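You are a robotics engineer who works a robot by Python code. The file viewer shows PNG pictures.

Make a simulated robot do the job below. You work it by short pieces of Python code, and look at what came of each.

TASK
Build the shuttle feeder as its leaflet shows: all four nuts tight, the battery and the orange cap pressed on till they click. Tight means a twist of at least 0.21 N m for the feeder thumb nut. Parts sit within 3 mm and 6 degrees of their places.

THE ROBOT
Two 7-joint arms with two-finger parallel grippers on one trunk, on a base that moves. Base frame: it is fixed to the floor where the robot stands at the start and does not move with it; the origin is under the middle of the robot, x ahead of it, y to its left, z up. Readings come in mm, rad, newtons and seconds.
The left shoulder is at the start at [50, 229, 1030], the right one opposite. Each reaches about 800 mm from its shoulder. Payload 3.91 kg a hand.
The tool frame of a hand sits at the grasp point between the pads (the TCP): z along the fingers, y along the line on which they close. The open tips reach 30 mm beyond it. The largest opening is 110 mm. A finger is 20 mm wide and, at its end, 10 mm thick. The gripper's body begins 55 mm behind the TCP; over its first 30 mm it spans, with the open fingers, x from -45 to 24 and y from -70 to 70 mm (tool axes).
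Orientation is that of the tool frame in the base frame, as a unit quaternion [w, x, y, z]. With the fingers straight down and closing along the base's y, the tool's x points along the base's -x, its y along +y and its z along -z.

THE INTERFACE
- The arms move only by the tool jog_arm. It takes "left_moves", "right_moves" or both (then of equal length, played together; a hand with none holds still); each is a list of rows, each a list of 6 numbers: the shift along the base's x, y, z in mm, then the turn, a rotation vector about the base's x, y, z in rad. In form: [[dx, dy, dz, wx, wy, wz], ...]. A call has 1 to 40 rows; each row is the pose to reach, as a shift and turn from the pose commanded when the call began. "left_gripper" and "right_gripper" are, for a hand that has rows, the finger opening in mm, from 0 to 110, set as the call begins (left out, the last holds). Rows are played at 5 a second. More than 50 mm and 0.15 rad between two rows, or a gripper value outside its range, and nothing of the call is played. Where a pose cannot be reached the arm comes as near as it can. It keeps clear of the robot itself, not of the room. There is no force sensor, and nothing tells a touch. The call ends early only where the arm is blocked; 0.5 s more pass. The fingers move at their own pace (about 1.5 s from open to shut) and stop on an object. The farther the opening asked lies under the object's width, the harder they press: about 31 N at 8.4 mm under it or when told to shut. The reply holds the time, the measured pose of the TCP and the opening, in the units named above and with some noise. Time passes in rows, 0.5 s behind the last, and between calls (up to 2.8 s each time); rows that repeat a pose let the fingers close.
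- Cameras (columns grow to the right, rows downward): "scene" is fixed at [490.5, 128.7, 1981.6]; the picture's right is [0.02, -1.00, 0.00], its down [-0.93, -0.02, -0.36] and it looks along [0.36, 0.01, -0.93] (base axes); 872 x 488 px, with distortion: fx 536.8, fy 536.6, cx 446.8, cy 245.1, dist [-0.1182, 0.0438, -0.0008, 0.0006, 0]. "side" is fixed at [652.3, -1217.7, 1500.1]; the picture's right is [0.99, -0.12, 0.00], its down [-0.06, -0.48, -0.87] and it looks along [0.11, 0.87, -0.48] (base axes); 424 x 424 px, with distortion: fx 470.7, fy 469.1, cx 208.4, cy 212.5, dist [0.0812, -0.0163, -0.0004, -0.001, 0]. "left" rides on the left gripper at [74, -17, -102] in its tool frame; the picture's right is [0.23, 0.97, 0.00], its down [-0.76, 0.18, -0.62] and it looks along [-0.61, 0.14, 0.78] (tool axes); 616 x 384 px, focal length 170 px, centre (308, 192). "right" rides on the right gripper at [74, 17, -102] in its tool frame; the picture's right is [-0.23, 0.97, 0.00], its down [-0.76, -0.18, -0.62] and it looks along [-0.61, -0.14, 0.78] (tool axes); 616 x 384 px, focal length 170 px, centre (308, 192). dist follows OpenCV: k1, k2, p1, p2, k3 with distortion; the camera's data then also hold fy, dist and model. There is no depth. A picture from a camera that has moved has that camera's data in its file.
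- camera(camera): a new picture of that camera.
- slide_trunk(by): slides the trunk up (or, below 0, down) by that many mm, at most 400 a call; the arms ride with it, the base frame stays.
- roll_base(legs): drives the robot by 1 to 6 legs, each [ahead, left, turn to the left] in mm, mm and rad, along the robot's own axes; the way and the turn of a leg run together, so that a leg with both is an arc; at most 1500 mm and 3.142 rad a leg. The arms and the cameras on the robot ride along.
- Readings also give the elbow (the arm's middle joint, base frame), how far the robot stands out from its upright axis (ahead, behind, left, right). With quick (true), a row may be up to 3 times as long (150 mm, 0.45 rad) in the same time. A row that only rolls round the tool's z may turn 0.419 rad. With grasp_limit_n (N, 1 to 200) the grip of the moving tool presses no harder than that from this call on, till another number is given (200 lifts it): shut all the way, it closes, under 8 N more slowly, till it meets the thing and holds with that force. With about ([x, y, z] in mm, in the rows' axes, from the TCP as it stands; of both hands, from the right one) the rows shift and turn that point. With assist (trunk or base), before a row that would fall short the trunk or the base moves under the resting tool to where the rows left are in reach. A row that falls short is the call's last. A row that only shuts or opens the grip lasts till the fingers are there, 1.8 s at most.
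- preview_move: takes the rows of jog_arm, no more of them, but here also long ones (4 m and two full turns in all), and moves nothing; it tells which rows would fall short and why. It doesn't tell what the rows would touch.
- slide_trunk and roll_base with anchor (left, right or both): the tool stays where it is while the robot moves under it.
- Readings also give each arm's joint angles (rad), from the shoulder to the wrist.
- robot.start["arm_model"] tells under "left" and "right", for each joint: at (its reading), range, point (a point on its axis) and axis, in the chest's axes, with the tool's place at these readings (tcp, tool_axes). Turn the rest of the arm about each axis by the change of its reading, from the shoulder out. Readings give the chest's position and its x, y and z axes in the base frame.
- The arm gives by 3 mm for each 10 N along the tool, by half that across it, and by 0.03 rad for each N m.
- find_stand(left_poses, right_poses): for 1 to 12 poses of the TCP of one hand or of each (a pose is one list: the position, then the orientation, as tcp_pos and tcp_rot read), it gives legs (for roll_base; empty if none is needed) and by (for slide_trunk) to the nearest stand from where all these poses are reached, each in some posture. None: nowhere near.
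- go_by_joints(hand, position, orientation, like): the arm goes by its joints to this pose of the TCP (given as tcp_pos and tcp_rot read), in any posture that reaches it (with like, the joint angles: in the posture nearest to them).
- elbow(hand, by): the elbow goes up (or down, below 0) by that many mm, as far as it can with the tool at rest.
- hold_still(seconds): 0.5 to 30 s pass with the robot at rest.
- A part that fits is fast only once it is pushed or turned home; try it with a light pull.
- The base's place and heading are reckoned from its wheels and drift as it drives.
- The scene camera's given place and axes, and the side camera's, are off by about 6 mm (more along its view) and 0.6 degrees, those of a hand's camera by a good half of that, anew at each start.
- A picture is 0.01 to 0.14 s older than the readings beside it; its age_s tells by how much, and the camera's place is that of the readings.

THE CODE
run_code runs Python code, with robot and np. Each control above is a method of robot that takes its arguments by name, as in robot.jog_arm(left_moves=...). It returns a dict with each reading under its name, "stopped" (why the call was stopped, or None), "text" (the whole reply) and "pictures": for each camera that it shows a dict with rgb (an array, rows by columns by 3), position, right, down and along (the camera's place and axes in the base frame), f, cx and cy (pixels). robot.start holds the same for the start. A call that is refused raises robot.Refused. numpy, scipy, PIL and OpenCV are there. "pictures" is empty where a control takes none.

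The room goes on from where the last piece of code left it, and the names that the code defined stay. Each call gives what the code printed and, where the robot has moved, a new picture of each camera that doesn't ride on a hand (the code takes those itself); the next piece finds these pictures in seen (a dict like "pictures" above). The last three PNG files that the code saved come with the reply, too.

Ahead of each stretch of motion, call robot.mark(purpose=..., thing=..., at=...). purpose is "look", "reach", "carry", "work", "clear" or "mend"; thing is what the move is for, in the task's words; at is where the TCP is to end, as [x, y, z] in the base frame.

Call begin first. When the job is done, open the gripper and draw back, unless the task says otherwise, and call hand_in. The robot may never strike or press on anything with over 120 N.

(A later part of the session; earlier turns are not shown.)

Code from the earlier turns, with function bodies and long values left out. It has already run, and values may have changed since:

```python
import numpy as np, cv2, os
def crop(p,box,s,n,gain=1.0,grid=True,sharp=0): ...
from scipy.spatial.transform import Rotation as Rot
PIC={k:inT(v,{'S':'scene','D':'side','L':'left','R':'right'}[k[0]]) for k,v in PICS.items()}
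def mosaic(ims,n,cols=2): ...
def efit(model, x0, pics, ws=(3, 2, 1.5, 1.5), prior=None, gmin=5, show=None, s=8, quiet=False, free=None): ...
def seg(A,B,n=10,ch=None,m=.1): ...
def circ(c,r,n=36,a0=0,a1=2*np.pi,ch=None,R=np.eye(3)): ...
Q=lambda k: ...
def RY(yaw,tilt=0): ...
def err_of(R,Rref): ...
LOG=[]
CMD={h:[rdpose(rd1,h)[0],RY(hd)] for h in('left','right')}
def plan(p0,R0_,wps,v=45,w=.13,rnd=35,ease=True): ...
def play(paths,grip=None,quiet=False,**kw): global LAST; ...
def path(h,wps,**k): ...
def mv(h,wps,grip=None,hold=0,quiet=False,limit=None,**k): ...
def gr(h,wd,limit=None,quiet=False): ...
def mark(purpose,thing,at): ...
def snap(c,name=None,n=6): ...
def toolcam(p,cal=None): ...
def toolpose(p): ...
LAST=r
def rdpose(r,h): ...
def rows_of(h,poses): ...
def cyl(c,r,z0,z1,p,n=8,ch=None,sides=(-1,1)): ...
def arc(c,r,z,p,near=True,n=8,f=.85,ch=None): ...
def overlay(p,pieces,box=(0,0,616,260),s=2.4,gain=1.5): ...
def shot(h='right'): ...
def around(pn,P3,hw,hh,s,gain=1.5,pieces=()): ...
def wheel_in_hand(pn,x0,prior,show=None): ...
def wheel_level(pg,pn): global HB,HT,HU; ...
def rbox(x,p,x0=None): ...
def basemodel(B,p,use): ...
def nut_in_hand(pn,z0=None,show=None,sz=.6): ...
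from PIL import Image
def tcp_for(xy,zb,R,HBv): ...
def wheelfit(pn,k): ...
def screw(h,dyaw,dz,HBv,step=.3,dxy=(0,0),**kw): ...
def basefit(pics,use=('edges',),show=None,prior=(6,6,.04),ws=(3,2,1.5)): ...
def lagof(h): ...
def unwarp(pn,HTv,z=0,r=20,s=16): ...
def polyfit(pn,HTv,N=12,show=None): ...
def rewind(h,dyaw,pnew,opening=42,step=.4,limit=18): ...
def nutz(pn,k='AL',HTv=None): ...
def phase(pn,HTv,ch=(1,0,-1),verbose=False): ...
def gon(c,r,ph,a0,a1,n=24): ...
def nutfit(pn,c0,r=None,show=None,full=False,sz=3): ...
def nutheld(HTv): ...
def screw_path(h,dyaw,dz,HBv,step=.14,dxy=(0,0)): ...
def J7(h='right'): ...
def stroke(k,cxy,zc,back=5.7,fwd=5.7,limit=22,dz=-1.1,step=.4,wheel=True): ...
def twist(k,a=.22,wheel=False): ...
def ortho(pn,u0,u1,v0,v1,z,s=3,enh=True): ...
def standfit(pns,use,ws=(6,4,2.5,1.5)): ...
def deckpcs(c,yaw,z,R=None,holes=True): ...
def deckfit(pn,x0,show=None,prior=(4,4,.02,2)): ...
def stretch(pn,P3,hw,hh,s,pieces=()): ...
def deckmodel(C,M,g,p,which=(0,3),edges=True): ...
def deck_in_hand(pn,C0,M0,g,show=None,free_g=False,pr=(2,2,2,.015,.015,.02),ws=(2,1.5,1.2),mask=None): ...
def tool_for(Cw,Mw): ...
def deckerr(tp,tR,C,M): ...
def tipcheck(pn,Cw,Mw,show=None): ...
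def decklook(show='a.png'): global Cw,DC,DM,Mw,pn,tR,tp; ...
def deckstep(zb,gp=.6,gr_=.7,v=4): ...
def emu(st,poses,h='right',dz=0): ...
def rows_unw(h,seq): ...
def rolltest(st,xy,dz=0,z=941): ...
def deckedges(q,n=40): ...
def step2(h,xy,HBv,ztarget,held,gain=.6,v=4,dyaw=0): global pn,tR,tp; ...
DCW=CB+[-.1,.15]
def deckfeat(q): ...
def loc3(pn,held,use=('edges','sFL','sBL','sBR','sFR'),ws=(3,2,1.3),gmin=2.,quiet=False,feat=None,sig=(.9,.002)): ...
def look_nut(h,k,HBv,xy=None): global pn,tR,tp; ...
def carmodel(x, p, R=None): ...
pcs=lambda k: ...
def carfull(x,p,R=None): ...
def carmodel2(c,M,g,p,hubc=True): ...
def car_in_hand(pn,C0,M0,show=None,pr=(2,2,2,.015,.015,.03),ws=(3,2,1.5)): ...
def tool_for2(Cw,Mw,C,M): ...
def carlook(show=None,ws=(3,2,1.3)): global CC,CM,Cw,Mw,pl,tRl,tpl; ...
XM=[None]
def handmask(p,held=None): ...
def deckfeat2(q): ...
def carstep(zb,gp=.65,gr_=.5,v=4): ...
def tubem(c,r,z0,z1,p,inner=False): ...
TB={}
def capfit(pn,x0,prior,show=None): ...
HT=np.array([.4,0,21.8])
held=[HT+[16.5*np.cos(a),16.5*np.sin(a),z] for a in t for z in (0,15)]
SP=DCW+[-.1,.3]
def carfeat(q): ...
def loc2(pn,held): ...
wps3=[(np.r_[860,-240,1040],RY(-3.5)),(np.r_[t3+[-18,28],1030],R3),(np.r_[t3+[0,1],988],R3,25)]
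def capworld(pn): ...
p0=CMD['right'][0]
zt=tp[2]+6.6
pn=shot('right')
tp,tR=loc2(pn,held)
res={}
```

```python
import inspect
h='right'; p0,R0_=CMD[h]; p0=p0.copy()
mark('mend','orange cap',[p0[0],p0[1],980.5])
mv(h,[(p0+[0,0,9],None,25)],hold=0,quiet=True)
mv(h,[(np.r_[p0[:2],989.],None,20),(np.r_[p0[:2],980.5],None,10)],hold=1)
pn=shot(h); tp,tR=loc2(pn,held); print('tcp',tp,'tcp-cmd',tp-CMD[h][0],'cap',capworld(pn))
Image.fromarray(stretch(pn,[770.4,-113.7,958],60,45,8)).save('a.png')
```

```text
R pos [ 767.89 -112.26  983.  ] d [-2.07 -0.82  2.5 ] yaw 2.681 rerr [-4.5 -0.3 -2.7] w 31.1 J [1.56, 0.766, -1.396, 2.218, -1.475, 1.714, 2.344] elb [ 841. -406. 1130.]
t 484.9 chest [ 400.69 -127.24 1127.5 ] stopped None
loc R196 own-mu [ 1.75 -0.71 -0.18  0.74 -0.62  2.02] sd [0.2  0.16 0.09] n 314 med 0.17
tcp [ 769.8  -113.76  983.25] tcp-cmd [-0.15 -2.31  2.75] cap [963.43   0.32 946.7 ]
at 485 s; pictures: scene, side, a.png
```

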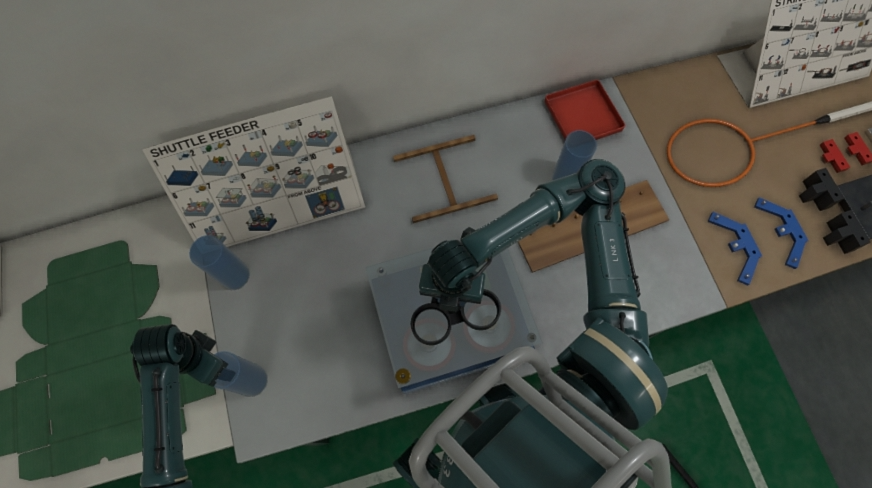

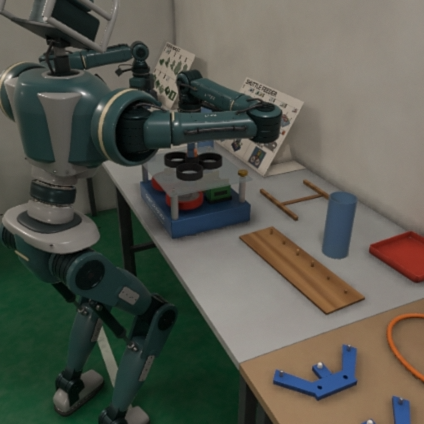

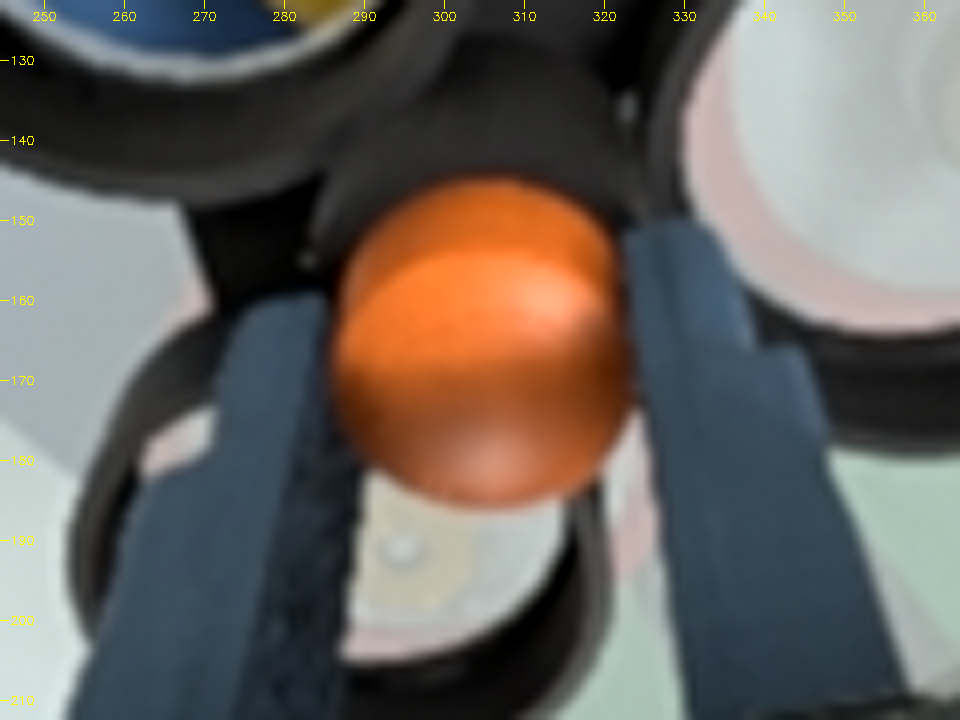

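```python
h='right'; p0,R0_=CMD[h]; p0=p0.copy(); c=p0[:2]+[.5,0]
mark('work','orange cap',[c[0],c[1],980.5])
mv(h,[(np.r_[p0[:2],986.5],None,30)],quiet=True)
ps=[tuple(CMD[h])]*1+path(h,[(np.r_[p0[:2],990],None,20),(np.r_[c,1005.5],None,40)])
play({h:ps},{h:40})
mv(h,[(np.r_[c,1003],None,4),(np.r_[c,996],None,12),(np.r_[c,980.5],None,15)],grip=0,hold=1)
held=None
pn=shot(h); tp,tR=loc2(pn,[[x,y,z] for x in(-17,17) for y in(-17,17) for z in(31,47)]); print('tcp',tp,'tcp-cmd',tp-CMD[h][0],'cap',capworld(pn))
Image.fromarray(stretch(pn,[770.4,-113.7,958],60,45,8)).save('a.png')
```

```text
R pos [ 768.68 -111.47 1002.1 ] d [-1.78 -0.02 -3.4 ] yaw 2.681 rerr [-3.7  1.5 -2.7] w 39.9 J [1.609, 0.759, -1.382, 2.204, -1.419, 1.73, 2.346] elb [ 843. -400. 1143.]
t 486.7 chest [ 401.64 -128.18 1130.8 ] stopped None
R pos [ 769.47 -111.62  999.9 ] d [-0.99 -0.17 19.4 ] yaw 2.689 rerr [-2.3 -5.6  5.4] w 0.3 J [1.6, 0.759, -1.379, 2.206, -1.431, 1.731, 2.337] elb [ 840. -401. 1142.]
t 488.2 chest [ 400.28 -127.53 1129.6 ] stopped stopped in row 5 (right hand): the arm was blocked; the commanded pose is now the measured one
time: 488.2
left_tcp_pos: [622.7, 579.6, 983.6]
left_tcp_rot: [0.0, 0.242, 0.97, -0.002]
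left_width: 62.2
left_joint angles: [1.618, 0.81, -1.499, 1.388, 1.587, -1.681, -0.644]
left_elbow: [332.5, 512.9, 1140.6]
right_tcp_pos: [765.7, 128.3, 999.9]
right_tcp_rot: [0.0, 0.998, -0.07, 0.003]
right_width: 0.3
right_joint angles: [1.6, 0.759, -1.379, 2.206, -1.431, 1.731, 2.337]
right_elbow: [922.5, -124.1, 1141.5]
right joints allow a turn about the tool's z of: [0.698, -5.236]
trunk travel left (down, up): [-351.0, 152.0]
robot x, y, heading: [423.5, 1.1, 0.737]
stands out: [599.0, 295.0, 503.0, 491.0]
chest position: [420.1, 1.5, 1129.6]
chest axes: [[0.741, 0.6715, 0.0003], [-0.6715, 0.741, -0.0003], [-0.0004, 0.0, 1.0]]
stopped in row 5 (right hand): the arm was blocked; the commanded pose is now the measured one
Traceback (most recent call last):
  File "code187", line 6, in <module>
    mv(h,[(np.r_[c,1003],None,4),(np.r_[c,996],None,12),(np.r_[c,980.5],None,15)],grip=0,hold=1)
    ~~^^^^^^^^^^^^^^^^^^^^^^^^^^^^^^^^^^^^^^^^^^^^^^^^^^^^^^^^^^^^^^^^^^^^^^^^^^^^^^^^^^^^^^^^^^
  File "code12", line 51, in mv
    return play({h:ps},None if grip is None else {h:grip},quiet,**({} if limit is None else {'grasp_limit_n':limit}))
  File "code12", line 46, in play
    if r['stopped']: print(r['text']); raise RuntimeError('stopped')
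                                       ^^^^^^^^^^^^^^^^^^^^^^^^^^^^^
RuntimeError: stopped
at 488 s; pictures: scene, side
```

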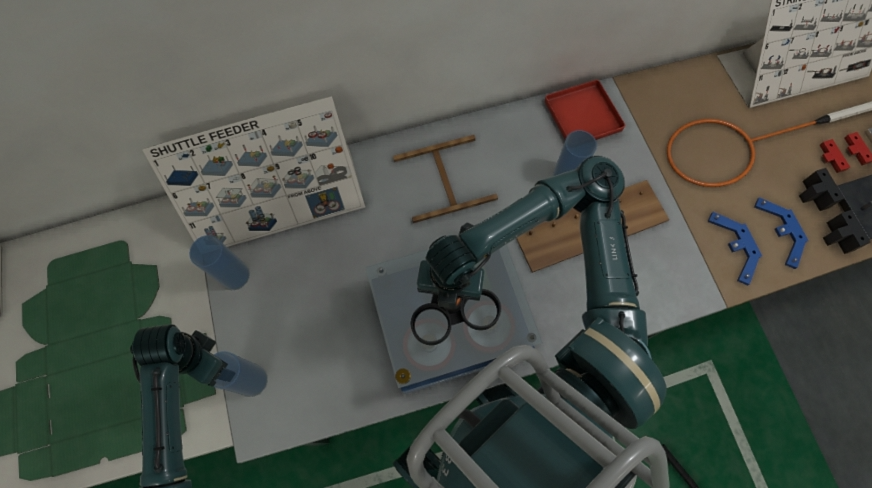

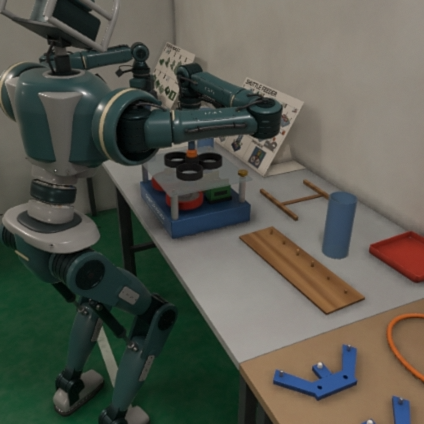

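```python
t1,R1=rdpose(LAST,'right'); print(t1,err_of(R1,CMD['right'][1]))
CMD['right']=[t1.copy(),R1.copy()]
pn=shot('right'); hc=[[x,y,z] for x in(-17,17) for y in(-17,17) for z in(31,55)]
tp,tR=loc2(pn,hc); print('tcp',tp,'cap',capworld(pn))
Image.fromarray(stretch(pn,[770.4,-113.7,958],70,55,7)).save('a.png')
snap('side','sd1'); 
Image.fromarray(stretch('sd1',[770.4,-113.7,975],30,30,14)).save('b.png')
print(path.__doc__, len(LOG[-1][0]['text']))
```

```text
[ 769.47 -111.62  999.9 ] [-0.   -0.01  0.01]
loc R197 own-mu [ 1.66  0.01 -0.44 -2.09  1.58  1.15] sd [0.23 0.18 0.1 ] n 322 med 0.13
tcp [ 771.6  -111.54 1000.3 ] cap [963.28   0.08 946.78]
None 825
at 488 s; pictures: a.png, b.png
```

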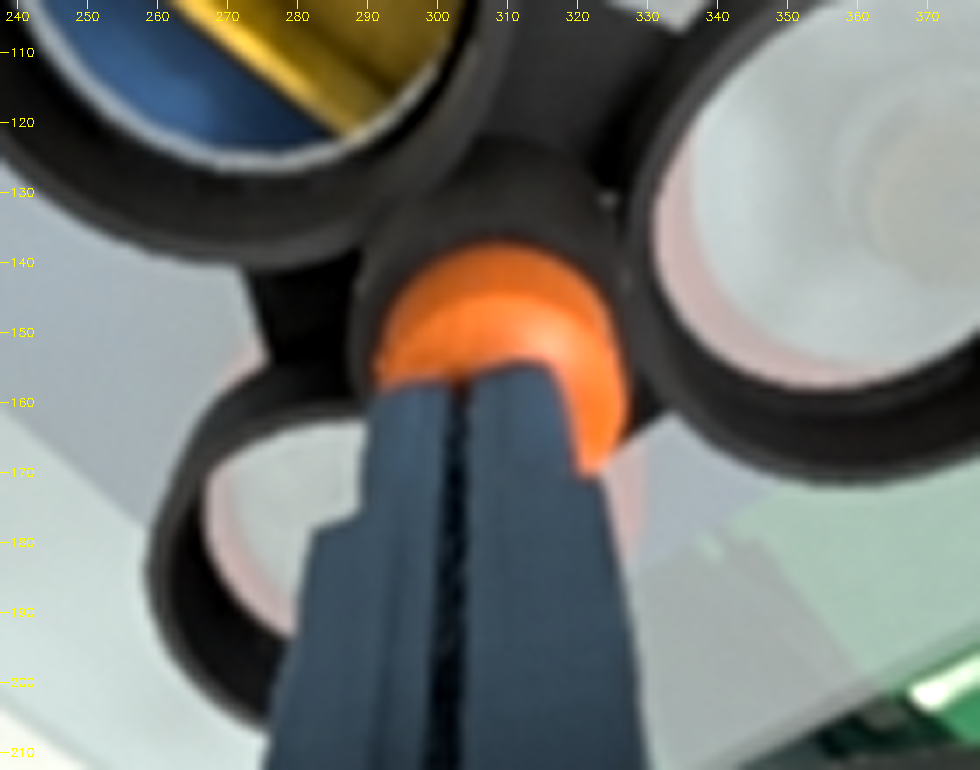

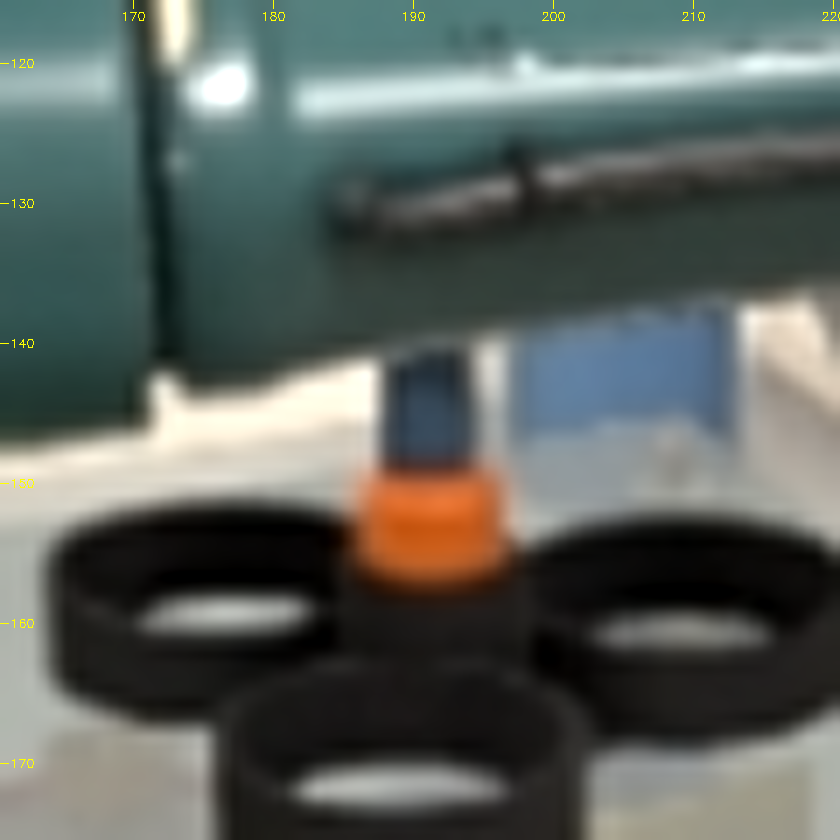

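```python
print(TB)
pl=shot('left'); p=PIC[pl]; p['mask']=handmask(p,None); print(XM)
q=Q(pl); print(toolpose(p), rdpose(LAST,'left'))
c=TB['t1'][:2]
Image.fromarray(overlay(q,tubem(c,35.7,757,927,q)+[circ([c[0],c[1],927],35.7,40)],(170,20,450,260),3.6,1.5)).save('a.png')
Image.fromarray(overlay(q,[],(170,20,450,260),3.6,1.5)).save('b.png')
```

```text
{'t1': array([770.88, 359.92,  36.05, 927.39]), 't2': array([1028.18,  352.49,   35.17,  929.32]), 't3': array([1035.35, -504.41,   35.82,  925.84])}
[None]
(array([772.35, 361.72, 983.65]), array([[-0.7 ,  0.72, -0.  ],
       [ 0.72,  0.7 , -0.  ],
       [-0.  , -0.  , -1.  ]])) (array([772.34, 361.79, 983.6 ]), array([[-0.7 ,  0.72, -0.  ],
       [ 0.72,  0.7 , -0.  ],
       [-0.  , -0.  , -1.  ]]))
(model, x0, pics, ws=(3, 2, 1.5, 1.5), prior=None, gmin=5, show=None, s=8, quiet=False, free=None)
at 488 s; pictures: a.png, b.png
```

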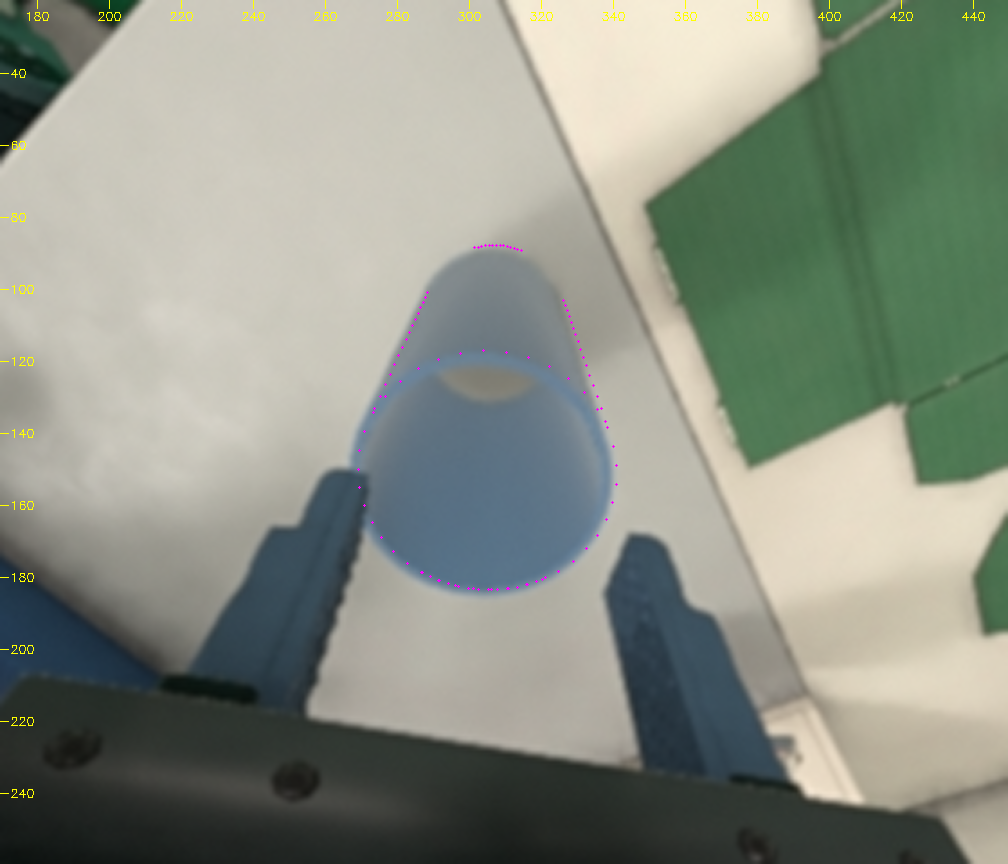

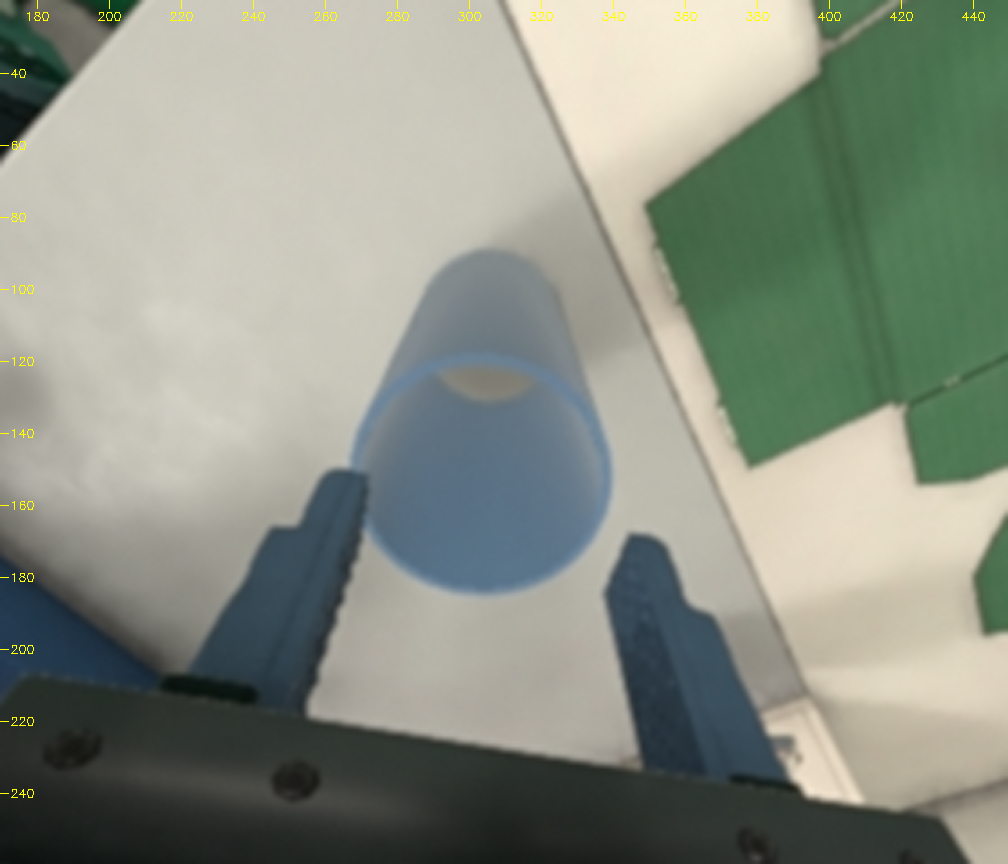

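```python
def tube3d(A,B,r,p,rin=None,top_near=False):
    # A top centre, B bottom centre (any frame); silhouette pieces
    A=np.array(A,float);B=np.array(B,float); ez=(A-B)/np.linalg.norm(A-B); d=p['position']-A; d=d-ez*(d@ez); D=np.linalg.norm(d); ex=d/D; ey=np.cross(ez,ex); M=np.c_[ex,ey,ez]; da=np.arccos(min(.999,r/D)); o=[]
    for sg in(-1,1):
        e=r*(np.cos(da)*ex+sg*np.sin(da)*ey); o.append(seg(A+e,B+e,26,None,.04))
    o.append(circ(B,r,24,-da*.92,da*.92,R=M)); o.append(circ(A,r,36,da*1.05,2*np.pi-da*1.05,R=M))
    if rin: o.append(circ(B,rin,10,np.pi-.6,np.pi+.6,R=M))
    return o
def tubefit(pn,x0,prior,show=None,mask=True,quiet=False):
    tq=toolcam(PIC[pn]); tq['mask']=handmask(PIC[pn],None)
    return efit(lambda x,p:tube3d(x[:3],[x[3],x[4],x[2]+x[6]],x[5],p),x0,[tq],ws=(3,2,1.5,1.3),prior=prior,show=show,gmin=2.5,quiet=quiet)
x=tubefit(pl,[0,-2,56.6,0,-2,35.7,170],[4,4,2,4,4,.5,2],'a.png')
t0,R0_=toolpose(PIC[pl]); print('top',t0+R0_@x[:3],'bottom',t0+R0_@[x[3],x[4],x[2]+x[6]])
```

```text
fit [-1.345, -3.608, 55.892, -0.201, -2.963, 36.109, 159.066] sd [0.96 0.18 1.91 0.97 0.21 0.44 2.92] n 105 med px 0.06
top [770.66 358.   927.77] bottom [770.25 358.59 768.7 ]
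at 488 s; pictures: a.png
```

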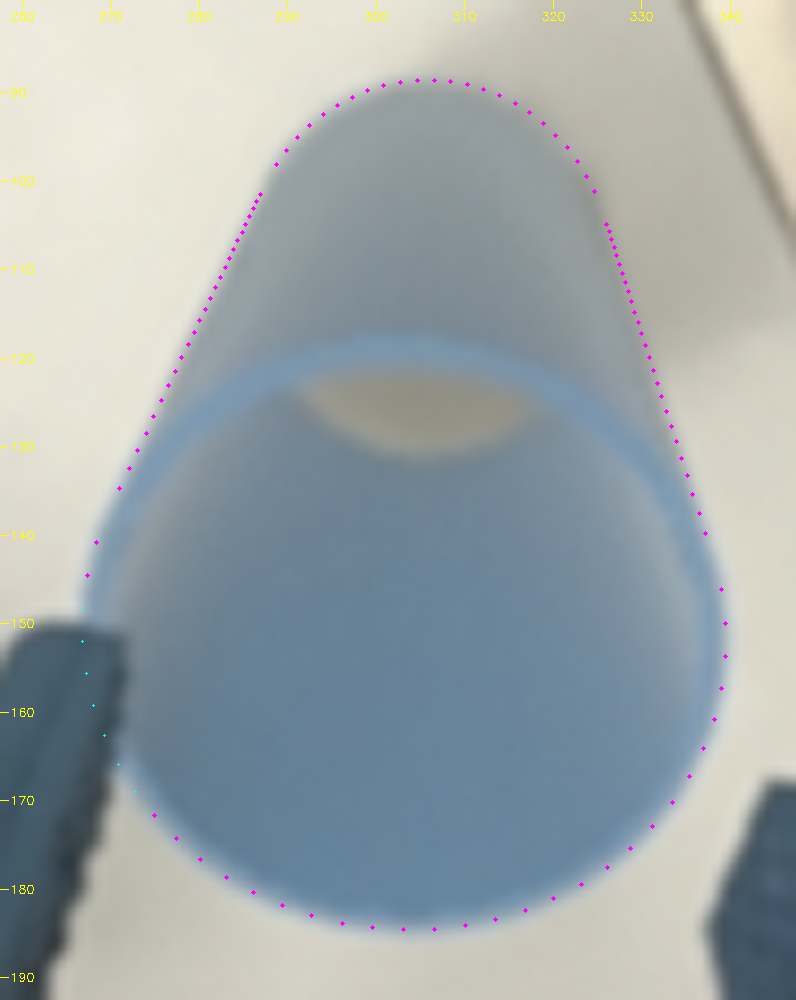

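```python
h='right'
R3=RY(-3.3)
wr=[(CMD['right'][0]+[3,-5,30],None,25)]+wps3
pr=path('right',wr)
pL=np.array([770.6-3.2,358.2-.6,0])
RL=CMD['left'][1]
pl_=path('left',[(np.r_[pL[:2],972],None,8),(np.r_[pL[:2],896],None,24)])
print(len(pr),len(pl_))
pl_=[tuple(CMD['left'])]*(max(0,len(pr)-len(pl_)))+pl_
print(robot.preview_move(left_moves=rows_of('left',pl_),right_moves=rows_of('right',pr))['text'])
```

```text
15 7
every row is in reach
at 488 s; pictures: scene, side
```

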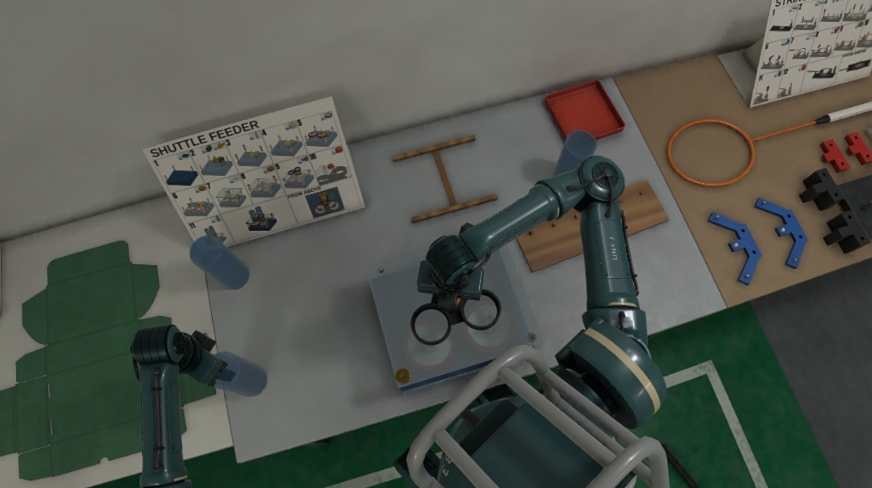

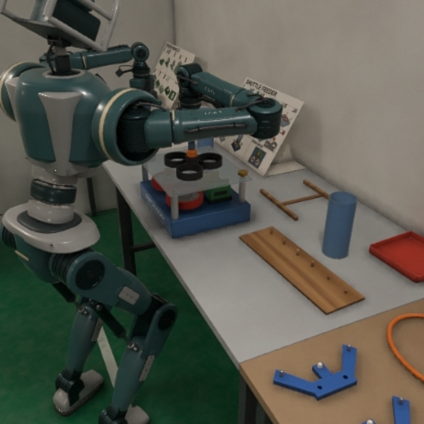

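```python
h='right'; p0,R0_=CMD[h]; p0=p0.copy(); Rc=RY(-3.6); c=p0[:2]+[-1.2,-1.6]
mark('work','orange cap',[c[0],c[1],992])
ps=[(p0+[-.4,-.5,1.],R0_),(p0+[-.8,-1.1,1.5],Rc),(np.r_[c,1001.],Rc),(np.r_[c,999.],Rc),(np.r_[c,993.],Rc),(np.r_[c,987.5],Rc),(np.r_[c,986.],Rc)]
play({h:ps},{h:44})
pn=shot(h); tp,tR=loc2(pn,hc); print('tcp',tp,'tcp-cmd',tp-CMD[h][0],'cap',capworld(pn))
print(capfit(pn,[0,0,tp[2]-963.4,15.7,15.5],[3,3,1,.3,1],'a.png'))
```

```text
R pos [ 767.91 -114.48  984.8 ] d [-0.36 -1.26 -1.2 ] yaw 2.687 rerr [5.2 2.2 3.4] w 44.0 J [1.564, 0.78, -1.396, 2.231, -1.471, 1.702, 2.335] elb [ 841. -404. 1133.]
t 489.9 chest [ 400.94 -127.74 1129.8 ] stopped None
loc R199 own-mu [ 0.65 -0.17  1.1   0.77 -2.63  1.17] sd [0.22 0.16 0.09] n 308 med 0.15
tcp [ 768.97 -115.15  985.53] tcp-cmd [ 0.7  -1.93 -0.47] cap [963.48   0.12 946.78]
fit [0.726, -1.512, 22.237, 15.563, 16.755] sd [0.56 0.19 0.94 0.13 0.34] n 45 med px 0.09
[ 0.73 -1.51 22.24 15.56 16.76]
at 490 s; pictures: scene, side, a.png
```

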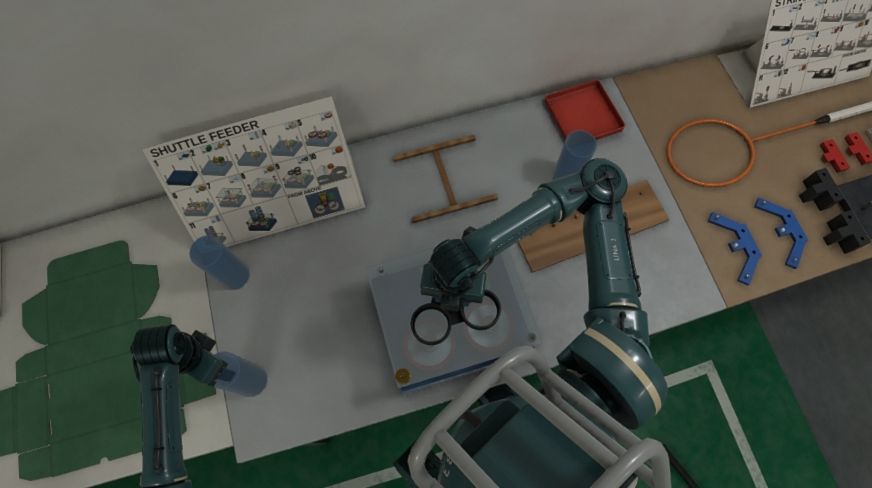

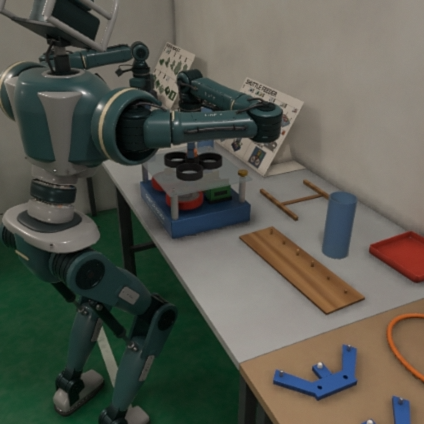

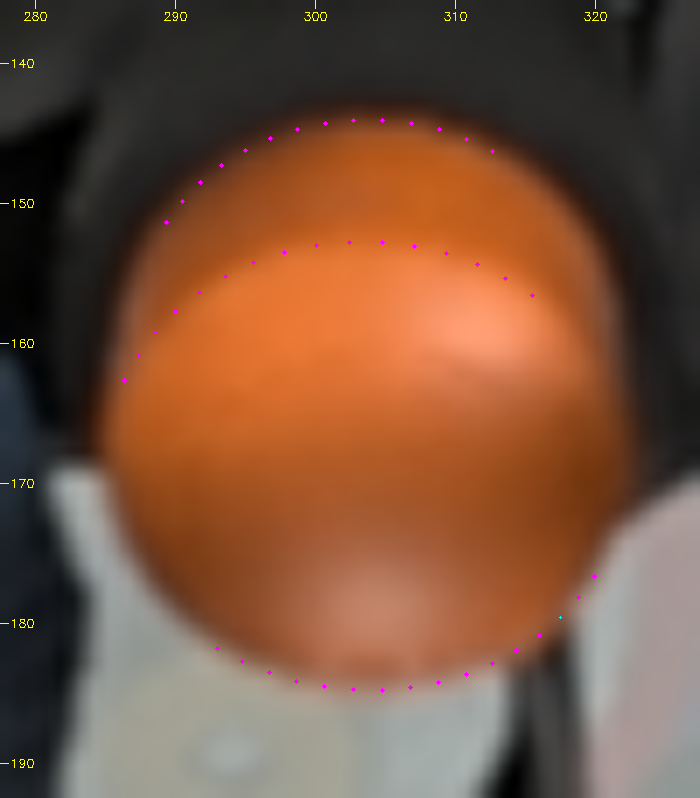

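```python
h='right'; p0,R0_=CMD[h]; p1=p0+R0_@[.5,-1.3,0]
play({h:[(p1,R0_)]*4},{h:0},grasp_limit_n=6)
if LAST['right_width']>33: gr(h,0,6)
pn=shot(h); tp,tR=loc2(pn,hc); print('tcp',tp,'tcp-cmd',tp-CMD[h][0],'cap',capworld(pn))
mv(h,[(p1+[0,0,7],None,2.5)])
pn=shot(h); tp,tR=loc2(pn,hc); print('tcp',tp,'tcp-cmd',tp-CMD[h][0],'cap',capworld(pn))
Image.fromarray(stretch(pn,[770.4,-113.7,958],60,45,8)).save('a.png')
```

```text
R pos [ 770.12 -113.82  985.1 ] d [ 0.83 -1.55 -0.9 ] yaw 2.687 rerr [5.2 2.2 3.4] w 31.9 J [1.564, 0.778, -1.396, 2.224, -1.471, 1.703, 2.33] elb [ 840. -402. 1134.]
t 491.0 chest [ 400.82 -127.81 1129.9 ] stopped None
loc R200 own-mu [ 0.77 -0.63 -0.47  1.27  0.53  1.94] sd [0.2  0.16 0.09] n 318 med 0.18
tcp [ 770.75 -114.41  985.06] tcp-cmd [ 1.45 -2.14 -0.94] cap [963.39   0.26 946.72]
R pos [ 769.86 -112.37  990.4 ] d [ 0.56 -0.1  -2.6 ] yaw 2.686 rerr [1.5 3.7 3.3] w 31.8 J [1.576, 0.771, -1.388, 2.217, -1.452, 1.716, 2.332] elb [ 840. -404. 1135.]
t 492.2 chest [ 400.85 -128.03 1129.9 ] stopped None
loc R201 own-mu [ 0.84 -0.58  0.69 -0.17 -1.98  2.28] sd [0.24 0.17 0.09] n 306 med 0.15
tcp [ 770.63 -113.83  991.31] tcp-cmd [ 1.34 -1.56 -1.69] cap [970.04   0.64 953.29]
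at 492 s; pictures: scene, side, a.png
```

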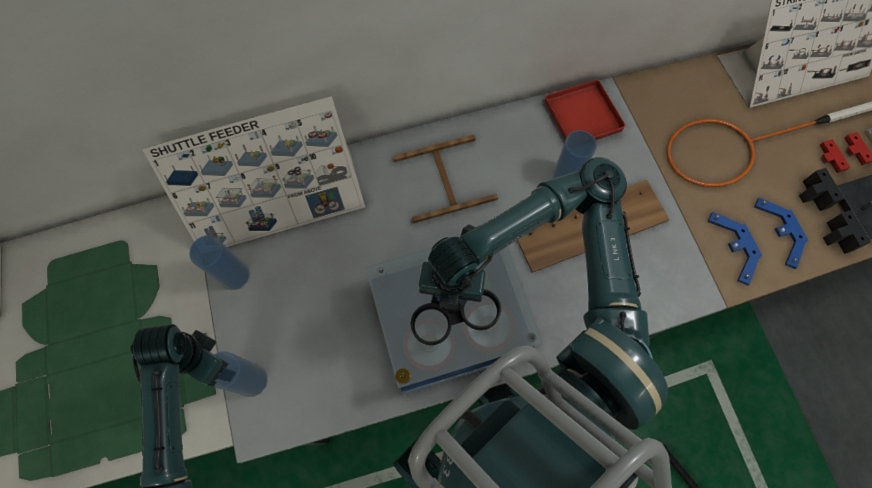

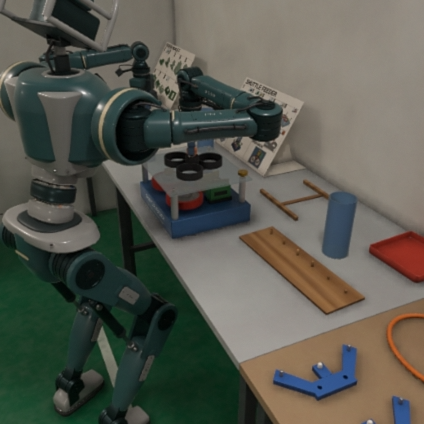

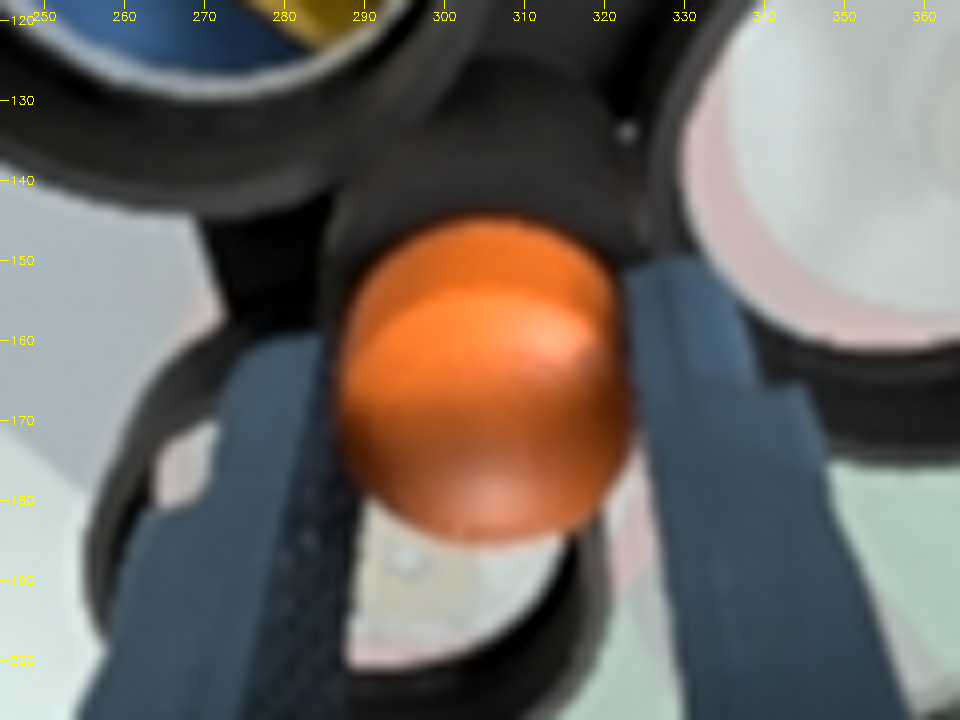

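```python
def show_log(i0,i1,hs=('left','right')):
    prev=None
    for i in range(i0,i1):
        r,c=LOG[i]; s=f"{i} t{r['time']:.1f}"
        for h in hs:
            ch=i==0 or np.abs(c[h][0]-LOG[i-1][1][h][0]).max()>1e-6 or abs(r[h+'_width']-LOG[i-1][0][h+'_width'])>1
            if ch: s+=f" | {h[0]} z {r[h+'_tcp_pos'][2]:.1f} cmd {np.round(c[h][0],1)} dz {r[h+'_tcp_pos'][2]-c[h][0][2]:.1f} w {r[h+'_width']}"
        print(s)
print(len(LOG)); show_log(0,26); print('...'); show_log(len(LOG)-26,len(LOG))
```

```text
216
0 t4.9 | l z 873.8 cmd [959. 223. 875.] dz -1.2 w 61.5 | r z 989.5 cmd [ 850. -430.  990.] dz -0.5 w 109.9
1 t6.0 | l z 806.3 cmd [961.3 225.3 806. ] dz 0.3 w 61.5 | r z 989.6 cmd [ 849.8 -431.3  989.5] dz 0.1 w 109.9
2 t7.1 | l z 806.3 cmd [961.3 225.3 806. ] dz 0.3 w 35.7
3 t11.0 | l z 928.2 cmd [ 821.5 -193.   925. ] dz 3.2 w 35.7
4 t12.0 | l z 885.5 cmd [ 821.7 -193.   885. ] dz 0.5 w 35.7
5 t13.0 | l z 876.2 cmd [ 821.8 -192.7  872. ] dz 4.2 w 35.7
6 t14.3 | l z 870.0 cmd [ 822.3 -192.7  860. ] dz 10.0 w 35.7
7 t15.4 | l z 870.0 cmd [ 822.3 -192.7  872. ] dz -2.0 w 35.7
8 t15.9 | l z 870.4 cmd [ 822.3 -192.7  874.7] dz -4.3 w 35.7
9 t19.5 | l z 983.5 cmd [830. 110. 985.] dz -1.5 w 59.9
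10 t37.0 | l z 1084.6 cmd [ 676.6  215.4 1084.6] dz 0.0 w 59.9 | r z 867.0 cmd [1133.3 -428.   868. ] dz -1.0 w 27.8
11 t38.5 | r z 806.6 cmd [1133.3 -443.   807. ] dz -0.4 w 27.8
12 t39.2 | r z 806.5 cmd [1133.3 -443.   807. ] dz -0.5 w 3.3
13 t42.8 | r z 962.9 cmd [ 867.3 -137.8  964.4] dz -1.5 w 3.3
14 t44.3 | r z 890.6 cmd [ 822.  -137.2  888.4] dz 2.2 w 3.3
15 t45.2 | r z 886.0 cmd [ 822.1 -137.1  885.5] dz 0.5 w 3.3
16 t46.6 | r z 871.0 cmd [ 822.8 -137.1  868.5] dz 2.5 w 3.3
17 t48.8 | r z 998.9 cmd [ 860. -180. 1000.] dz -1.1 w 18.3
18 t52.6 | l z 1070.6 cmd [ 790.  265. 1070.] dz 0.6 w 59.9 | r z 844.1 cmd [ 913.2 -365.7  844.9] dz -0.8 w 38.3
19 t53.4 | r z 844.0 cmd [ 913.2 -365.7  844.9] dz -0.9 w 18.9
20 t57.2 | r z 1011.0 cmd [ 883.     6.6 1014. ] dz -3.0 w 18.9
21 t58.1 | l z 1071.0 cmd [ 790.   265.8 1070. ] dz 1.0 w 59.9 | r z 1003.2 cmd [ 880.8    5.8 1005.6] dz -2.4 w 18.9
22 t59.6 | r z 990.2 cmd [880.9   5.5 991.6] dz -1.4 w 18.9
23 t61.2 | r z 901.3 cmd [881.6   5.4 902.4] dz -1.1 w 18.9
24 t66.1 | r z 844.2 cmd [ 915.9 -427.6  845. ] dz -0.8 w 37.8
25 t66.7 | r z 844.3 cmd [ 917.8 -426.3  845. ] dz -0.7 w 37.8
...
190 t458.6 | l z 1022.0 cmd [ 770.4 -112.6 1021.3] dz 0.7 w 40.4
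191 t459.9 | l z 1005.8 cmd [ 769.  -110.9 1006. ] dz -0.2 w 40.4
192 t461.1 | l z 998.9 cmd [ 769.1 -111.7  998.9] dz 0.0 w 40.4
193 t462.6 | l z 964.4 cmd [ 769.1 -111.7  961.9] dz 2.5 w 40.4
194 t467.0 | l z 984.8 cmd [768.9 360.9 985. ] dz -0.2 w 62.2
195 t468.3 | r z 802.0 cmd [ 867.  -383.4  805.5] dz -3.5 w 46.3
196 t469.1 | r z 802.1 cmd [ 867.  -383.4  805.5] dz -3.4 w 30.9
197 t472.5 | r z 1013.6 cmd [ 769.9 -112.1 1017.8] dz -4.2 w 30.9
198 t473.7 | r z 998.7 cmd [ 770.4 -111.2 1002.9] dz -4.2 w 30.9
199 t474.7 | r z 992.3 cmd [ 770.  -111.5  995.9] dz -3.6 w 30.9
200 t475.6 | r z 986.4 cmd [ 770.  -111.5  990. ] dz -3.6 w 30.9
201 t476.9 | r z 986.6 cmd [ 770.  -111.5  979. ] dz 7.6 w 30.9
202 t478.0 | r z 986.6 cmd [ 770.  -111.5  993. ] dz -6.4 w 30.9
203 t478.5 | r z 990.7 cmd [ 770.  -111.5  995. ] dz -4.3 w 30.9
204 t479.4 | r z 1000.7 cmd [ 770.  -111.5 1004. ] dz -3.3 w 30.9
205 t480.7 | r z 992.2 cmd [ 770.  -111.4  994.8] dz -2.6 w 30.9
206 t482.3 | r z 983.0 cmd [ 770.  -111.4  977.2] dz 5.8 w 31.5
207 t483.6 | r z 986.9 cmd [ 770.  -111.4  990.3] dz -3.4 w 31.1
208 t484.2 | r z 995.8 cmd [ 770.  -111.4  999.3] dz -3.5 w 31.1
209 t484.9 | r z 983.0 cmd [ 770.  -111.4  980.5] dz 2.5 w 31.1
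210 t485.6 | r z 983.0 cmd [ 770.  -111.4  986.5] dz -3.5 w 31.1
211 t486.7 | r z 1002.1 cmd [ 770.5 -111.4 1005.5] dz -3.4 w 39.9
212 t488.2 | r z 999.9 cmd [ 770.5 -111.4  980.5] dz 19.4 w 0.3
213 t489.9 | r z 984.8 cmd [ 768.3 -113.2  986. ] dz -1.2 w 44.0
214 t491.0 | r z 985.1 cmd [ 769.3 -112.3  986. ] dz -0.9 w 31.9
215 t492.2 | r z 990.4 cmd [ 769.3 -112.3  993. ] dz -2.6 w 31.8
at 492 s; pictures: none, as the robot has not moved
```

```python
for k in [k for k in PIC if k[0]=='R' and k[1:].isdigit() and int(k[1:])>=183]:
    p=PIC[k]; t=p['rd']['time']; i=[j for j,(r,c) in enumerate(LOG) if r is p['rd']]
    try:
        tp_,tR_=toolpose(p); cw=capworld(k) if tp_[0]<800 else None
        print(k,i,t,'tcp',np.round(tp_,2),'cmd',np.round(LOG[i[0]][1]['right'][0],1) if i else None,'tilt',np.round(err_of(tR_,RY(-3.6))*1e3,1),'cap',cw)
    except Exception as e: print(k,e)
print([k for k in PIC if not(k[0] in 'LR' and k[1:].isdigit())])
print([(k,round(PIC[k]['rd']['time'],1)) for k in PIC if k[0] in 'LR' and k[1:].isdigit() and 160<int(k[1:])<190])
```

```text
R183 [194] 467.0 tcp [ 863.25 -386.51  836.56] cmd [ 865.5 -385.   838. ] tilt [-0.8  3.4 -2.8] cap None
R184 [196] 469.1 tcp [ 866.68 -384.96  803.45] cmd [ 867.  -383.4  805.5] tilt [-2.4  2.9 -2.5] cap None
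R185 [197] 472.5 tcp [ 769.41 -114.87 1013.22] cmd [ 769.9 -112.1 1017.8] tilt [-0.3  1.2 -0.2] cap [960.    -1.18 960.75]
R186 [198] 473.7 tcp [ 770.93 -112.94  998.79] cmd [ 770.4 -111.2 1002.9] tilt [-0.4  0.8 -0.5] cap [957.84   1.43 957.42]
R187 [199] 474.7 tcp [ 770.2  -113.43  992.23] cmd [ 770.  -111.5  995.9] tilt [-4.1  2.4 -1. ] cap [970.19   0.68 953.22]
R188 [200] 475.6 tcp [ 769.58 -113.54  986.9 ] cmd [ 770.  -111.5  990. ] tilt [-4.2 -3.7 -0.1] cap [965.35   0.25 948.98]
R189 [201] 476.9 tcp [ 769.62 -114.06  985.67] cmd [ 770.  -111.5  979. ] tilt [-2.2 -9.1 -0.9] cap [963.59   0.03 946.82]
R190 [202] 478.0 tcp [ 769.86 -114.05  985.75] cmd [ 770.  -111.5  993. ] tilt [-1.7 -3.9 -1.1] cap [963.59   0.1  946.72]
R191 [203] 478.5 tcp [ 770.12 -113.49  990.14] cmd [ 770.  -111.5  995. ] tilt [-3.1  1.6 -0.6] cap [968.16   0.63 951.33]
R192 [204] 479.4 tcp [ 770.19 -113.65  999.91] cmd [ 770.  -111.5 1004. ] tilt [-0.5  0.9 -0.5] cap [960.3    0.46 958.9 ]
R193 [205] 480.7 tcp [ 770.44 -113.4   992.03] cmd [ 770.  -111.4  994.8] tilt [-4.1  3.5 -1. ] cap [969.72   0.83 952.64]
R194 [206] 482.3 tcp [ 769.58 -113.8   983.7 ] cmd [ 770.  -111.4  977.2] tilt [-3.9 -8.1 -3.1] cap [963.42   0.26 946.73]
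R195 [207] 483.6 tcp [ 769.67 -113.47  987.2 ] cmd [ 770.  -111.4  990.3] tilt [-2.3 -1.4 -0.1] cap [967.93   0.52 951.04]
R196 [209] 484.9 tcp [ 769.8  -113.76  983.25] cmd [ 770.  -111.4  980.5] tilt [-3.  -1.5 -1.2] cap [963.43   0.32 946.7 ]
R197 [212] 488.2 tcp [ 771.6  -111.54 1000.3 ] cmd [ 770.5 -111.4  980.5] tilt [-3.1 -3.6  7.9] cap [963.28   0.08 946.78]
R199 [213] 489.9 tcp [ 768.97 -115.15  985.53] cmd [ 768.3 -113.2  986. ] tilt [ 5.9 -0.3  6.2] cap [963.48   0.12 946.78]
R200 [214] 491.0 tcp [ 770.75 -114.41  985.06] cmd [ 769.3 -112.3  986. ] tilt [6.  3.  5.8] cap [963.39   0.26 946.72]
R201 [215] 492.2 tcp [ 770.63 -113.83  991.31] cmd [ 769.3 -112.3  993. ] tilt [2.8 1.2 6.6] cap [970.04   0.64 953.29]
['S0', 'D0', 'S1', 'D1', 'S9', 'D9', 'S20', 'D20', 'D33', 'S33', 'S47', 'D47', 'S80', 'D80', 'sA', 'sB', 'dB', 'sC', 'dC', 'dD', 'sD', 'sE', 'dE', 'dF', 'sF', 'dG', 'sd1']
[('R161', 404.9), ('R162', 406.0), ('R163', 406.9), ('R164', 410.5), ('R165', 415.4), ('R166', 419.0), ('R167', 424.1), ('R168', 427.7), ('R169', 432.9), ('R170', 436.5), ('R171', 441.9), ('R172', 445.7), ('R173', 446.4), ('R174', 449.8), ('L175', 452.6), ('L176', 454.1), ('L177', 455.1), ('L178', 458.6), ('L179', 459.9), ('L180', 461.1), ('L181', 462.6), ('L182', 467.0), ('R183', 467.0), ('R184', 469.1), ('R185', 472.5), ('R186', 473.7), ('R187', 474.7), ('R188', 475.6), ('R189', 476.9)]
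at 492 s; pictures: none, as the robot has not moved
```

```python
h='right'; p0,R0_=CMD[h]; p0=p0.copy(); Rc=Rot.from_rotvec([-.004,-.001,0]).as_matrix()@R0_
c=p0[:2]+[-.2,.2]
mark('mend','orange cap',[c[0],c[1],978])
ps=path(h,[(p0+[0,0,6],None,6),(np.r_[c,1026.],Rc,16)])
ps+=plan(*ps[-1],[(np.r_[c,999.],Rc,14)]); ps+=[ps[-1]]
play({h:ps},{h:0},grasp_limit_n=200)
hc2=[[17*np.cos(a),17*np.sin(a),z] for a in np.linspace(0,6.28,12) for z in(21,37)]
pn=shot(h); tp,tR=loc2(pn,hc2); x=capfit(pn,[0,0,21.3,15.6,16.6],[3,3,1.5,.1,.3],'a.png')
print('tcp',tp,'tcp-cmd',tp-CMD[h][0],'tilt',err_of(tR,RY(-3.6))*1e3,'cap top',tp+tR@x[:3])
for k in ('R187','R189','R193','R194','R196','R200'):
    t_,R_=toolpose(PIC[k]); xk=capfit(k,[0,0,21.,15.6,16.6],[3,3,2,.1,.3]); print(k,t_+R_@xk[:3])
```

```text
R pos [ 770.81 -112.68  997.9 ] d [ 1.71 -0.61 -1.1 ] yaw 2.686 rerr [3.6 5.5 3.3] w 30.8 J [1.583, 0.768, -1.374, 2.21, -1.436, 1.73, 2.33] elb [ 835. -404. 1135.]
t 494.4 chest [ 400.94 -127.74 1129.9 ] stopped None
loc R202 own-mu [ 0.41 -1.01 -0.79  1.81 -2.75  3.32] sd [0.23 0.19 0.1 ] n 321 med 0.15
fit [-0.371, -0.192, 21.646, 15.562, 17.112] sd [0.52 0.18 0.87 0.1  0.39] n 46 med px 0.15
tcp [ 771.54 -113.61  997.37] tcp-cmd [ 2.45 -1.54 -1.63] tilt [1.91 1.84 7.17] cap top [ 771.25 -113.23  975.72]
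fit [0.204, -0.248, 22.417, 15.552, 17.03] sd [0.63 0.21 1.07 0.12 0.4 ] n 45 med px 0.12
R187 [ 770.43 -113.39  969.81]
fit [0.319, -0.236, 22.273, 15.582, 16.597] sd [0.48 0.17 0.82 0.1  0.24] n 46 med px 0.09
R189 [ 770.21 -114.04  963.4 ]
fit [0.22, -0.245, 22.371, 15.552, 16.974] sd [0.64 0.21 1.07 0.12 0.41] n 44 med px 0.11
R193 [ 770.67 -113.37  969.66]
fit [0.545, -0.248, 20.361, 15.632, 16.435] sd [0.5  0.17 0.85 0.1  0.28] n 46 med px 0.14
R194 [ 770.34 -113.89  963.35]
fit [0.468, -0.236, 19.981, 15.624, 16.559] sd [0.48 0.17 0.81 0.1  0.24] n 46 med px 0.09
R196 [ 770.36 -113.81  963.27]
fit [-0.415, -0.194, 21.714, 15.571, 16.712] sd [0.49 0.17 0.84 0.1  0.24] n 46 med px 0.1
R200 [ 770.39 -113.92  963.35]
at 494 s; pictures: scene, side, a.png
```

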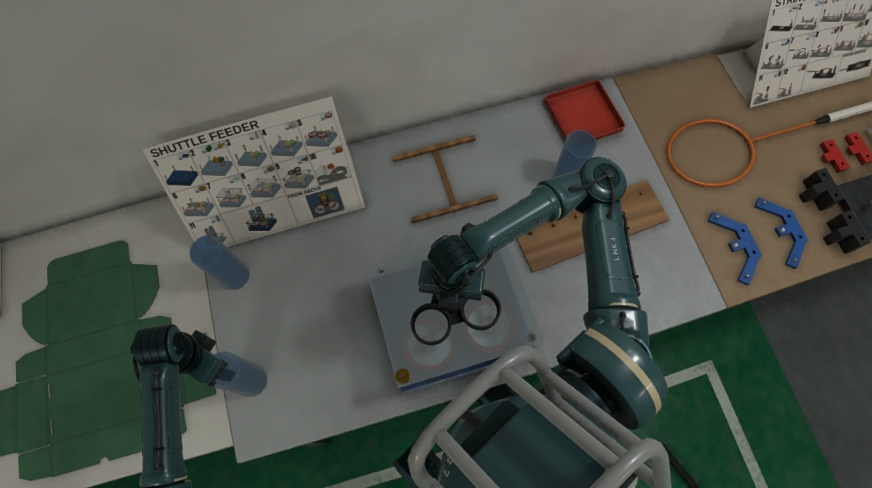

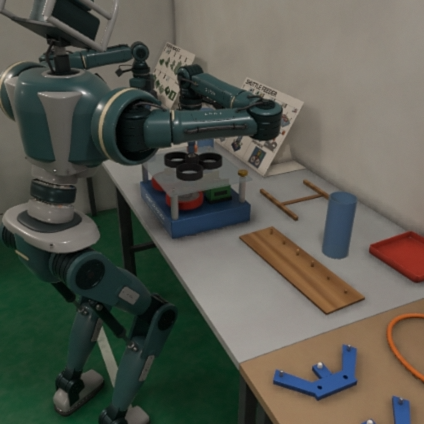

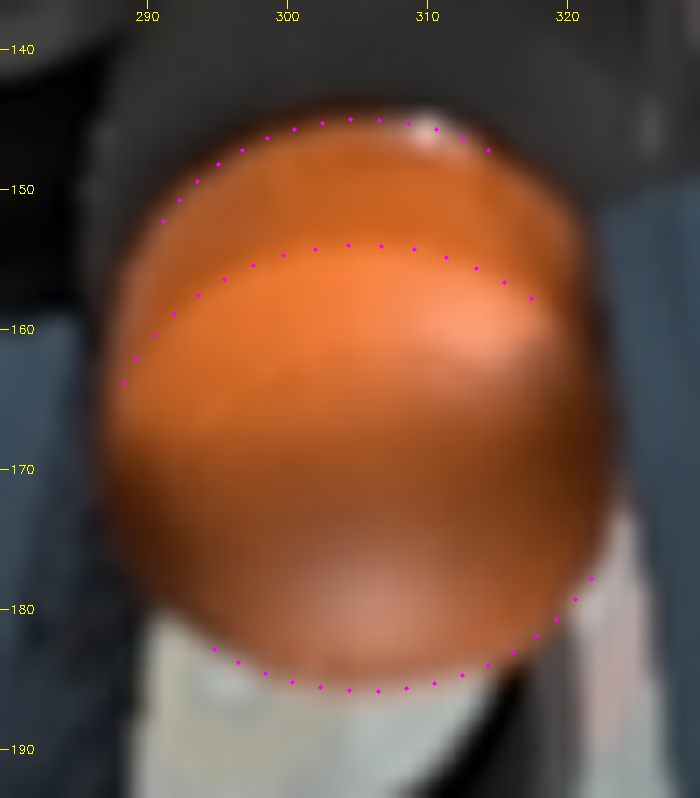

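```python
h='right'; p0,R0_=CMD[h]; c=p0[:2]+[-.8,-.5]
mv(h,[(np.r_[c,996.5],None,2.5),(np.r_[c,986.8],None,5)],rnd=1)
def capstate():
    global pn,tp,tR
    pn=shot('right'); tp,tR=loc3(pn,hc2,feat=carfeat,ws=(2.5,1.6,1.3),quiet=True); cw=capworld(pn)
    print(pn,'tcp',tp,'tcp-cmd',tp-CMD['right'][0],'tilt',err_of(tR,RY(-3.6))*1e3,'cap',cw,'in hand',round(tp[2]-cw[0],2),'w',LAST['right_width'])
capstate()
```

```text
R pos [ 771.28 -112.83  985.8 ] d [ 2.99 -0.26 -1.  ] yaw 2.686 rerr [4.8 2.9 3.3] w 30.8 J [1.559, 0.773, -1.389, 2.222, -1.47, 1.714, 2.334] elb [ 839. -403. 1133.]
t 495.7 chest [ 400.82 -127.81 1129.9 ] stopped None
R203 tcp [ 770.29 -114.11  986.41] tcp-cmd [ 2.   -1.54 -0.39] tilt [1.28 2.17 6.9 ] cap [965.49   0.11 949.1 ] in hand 20.93 w 30.8
at 496 s; pictures: scene, side
```

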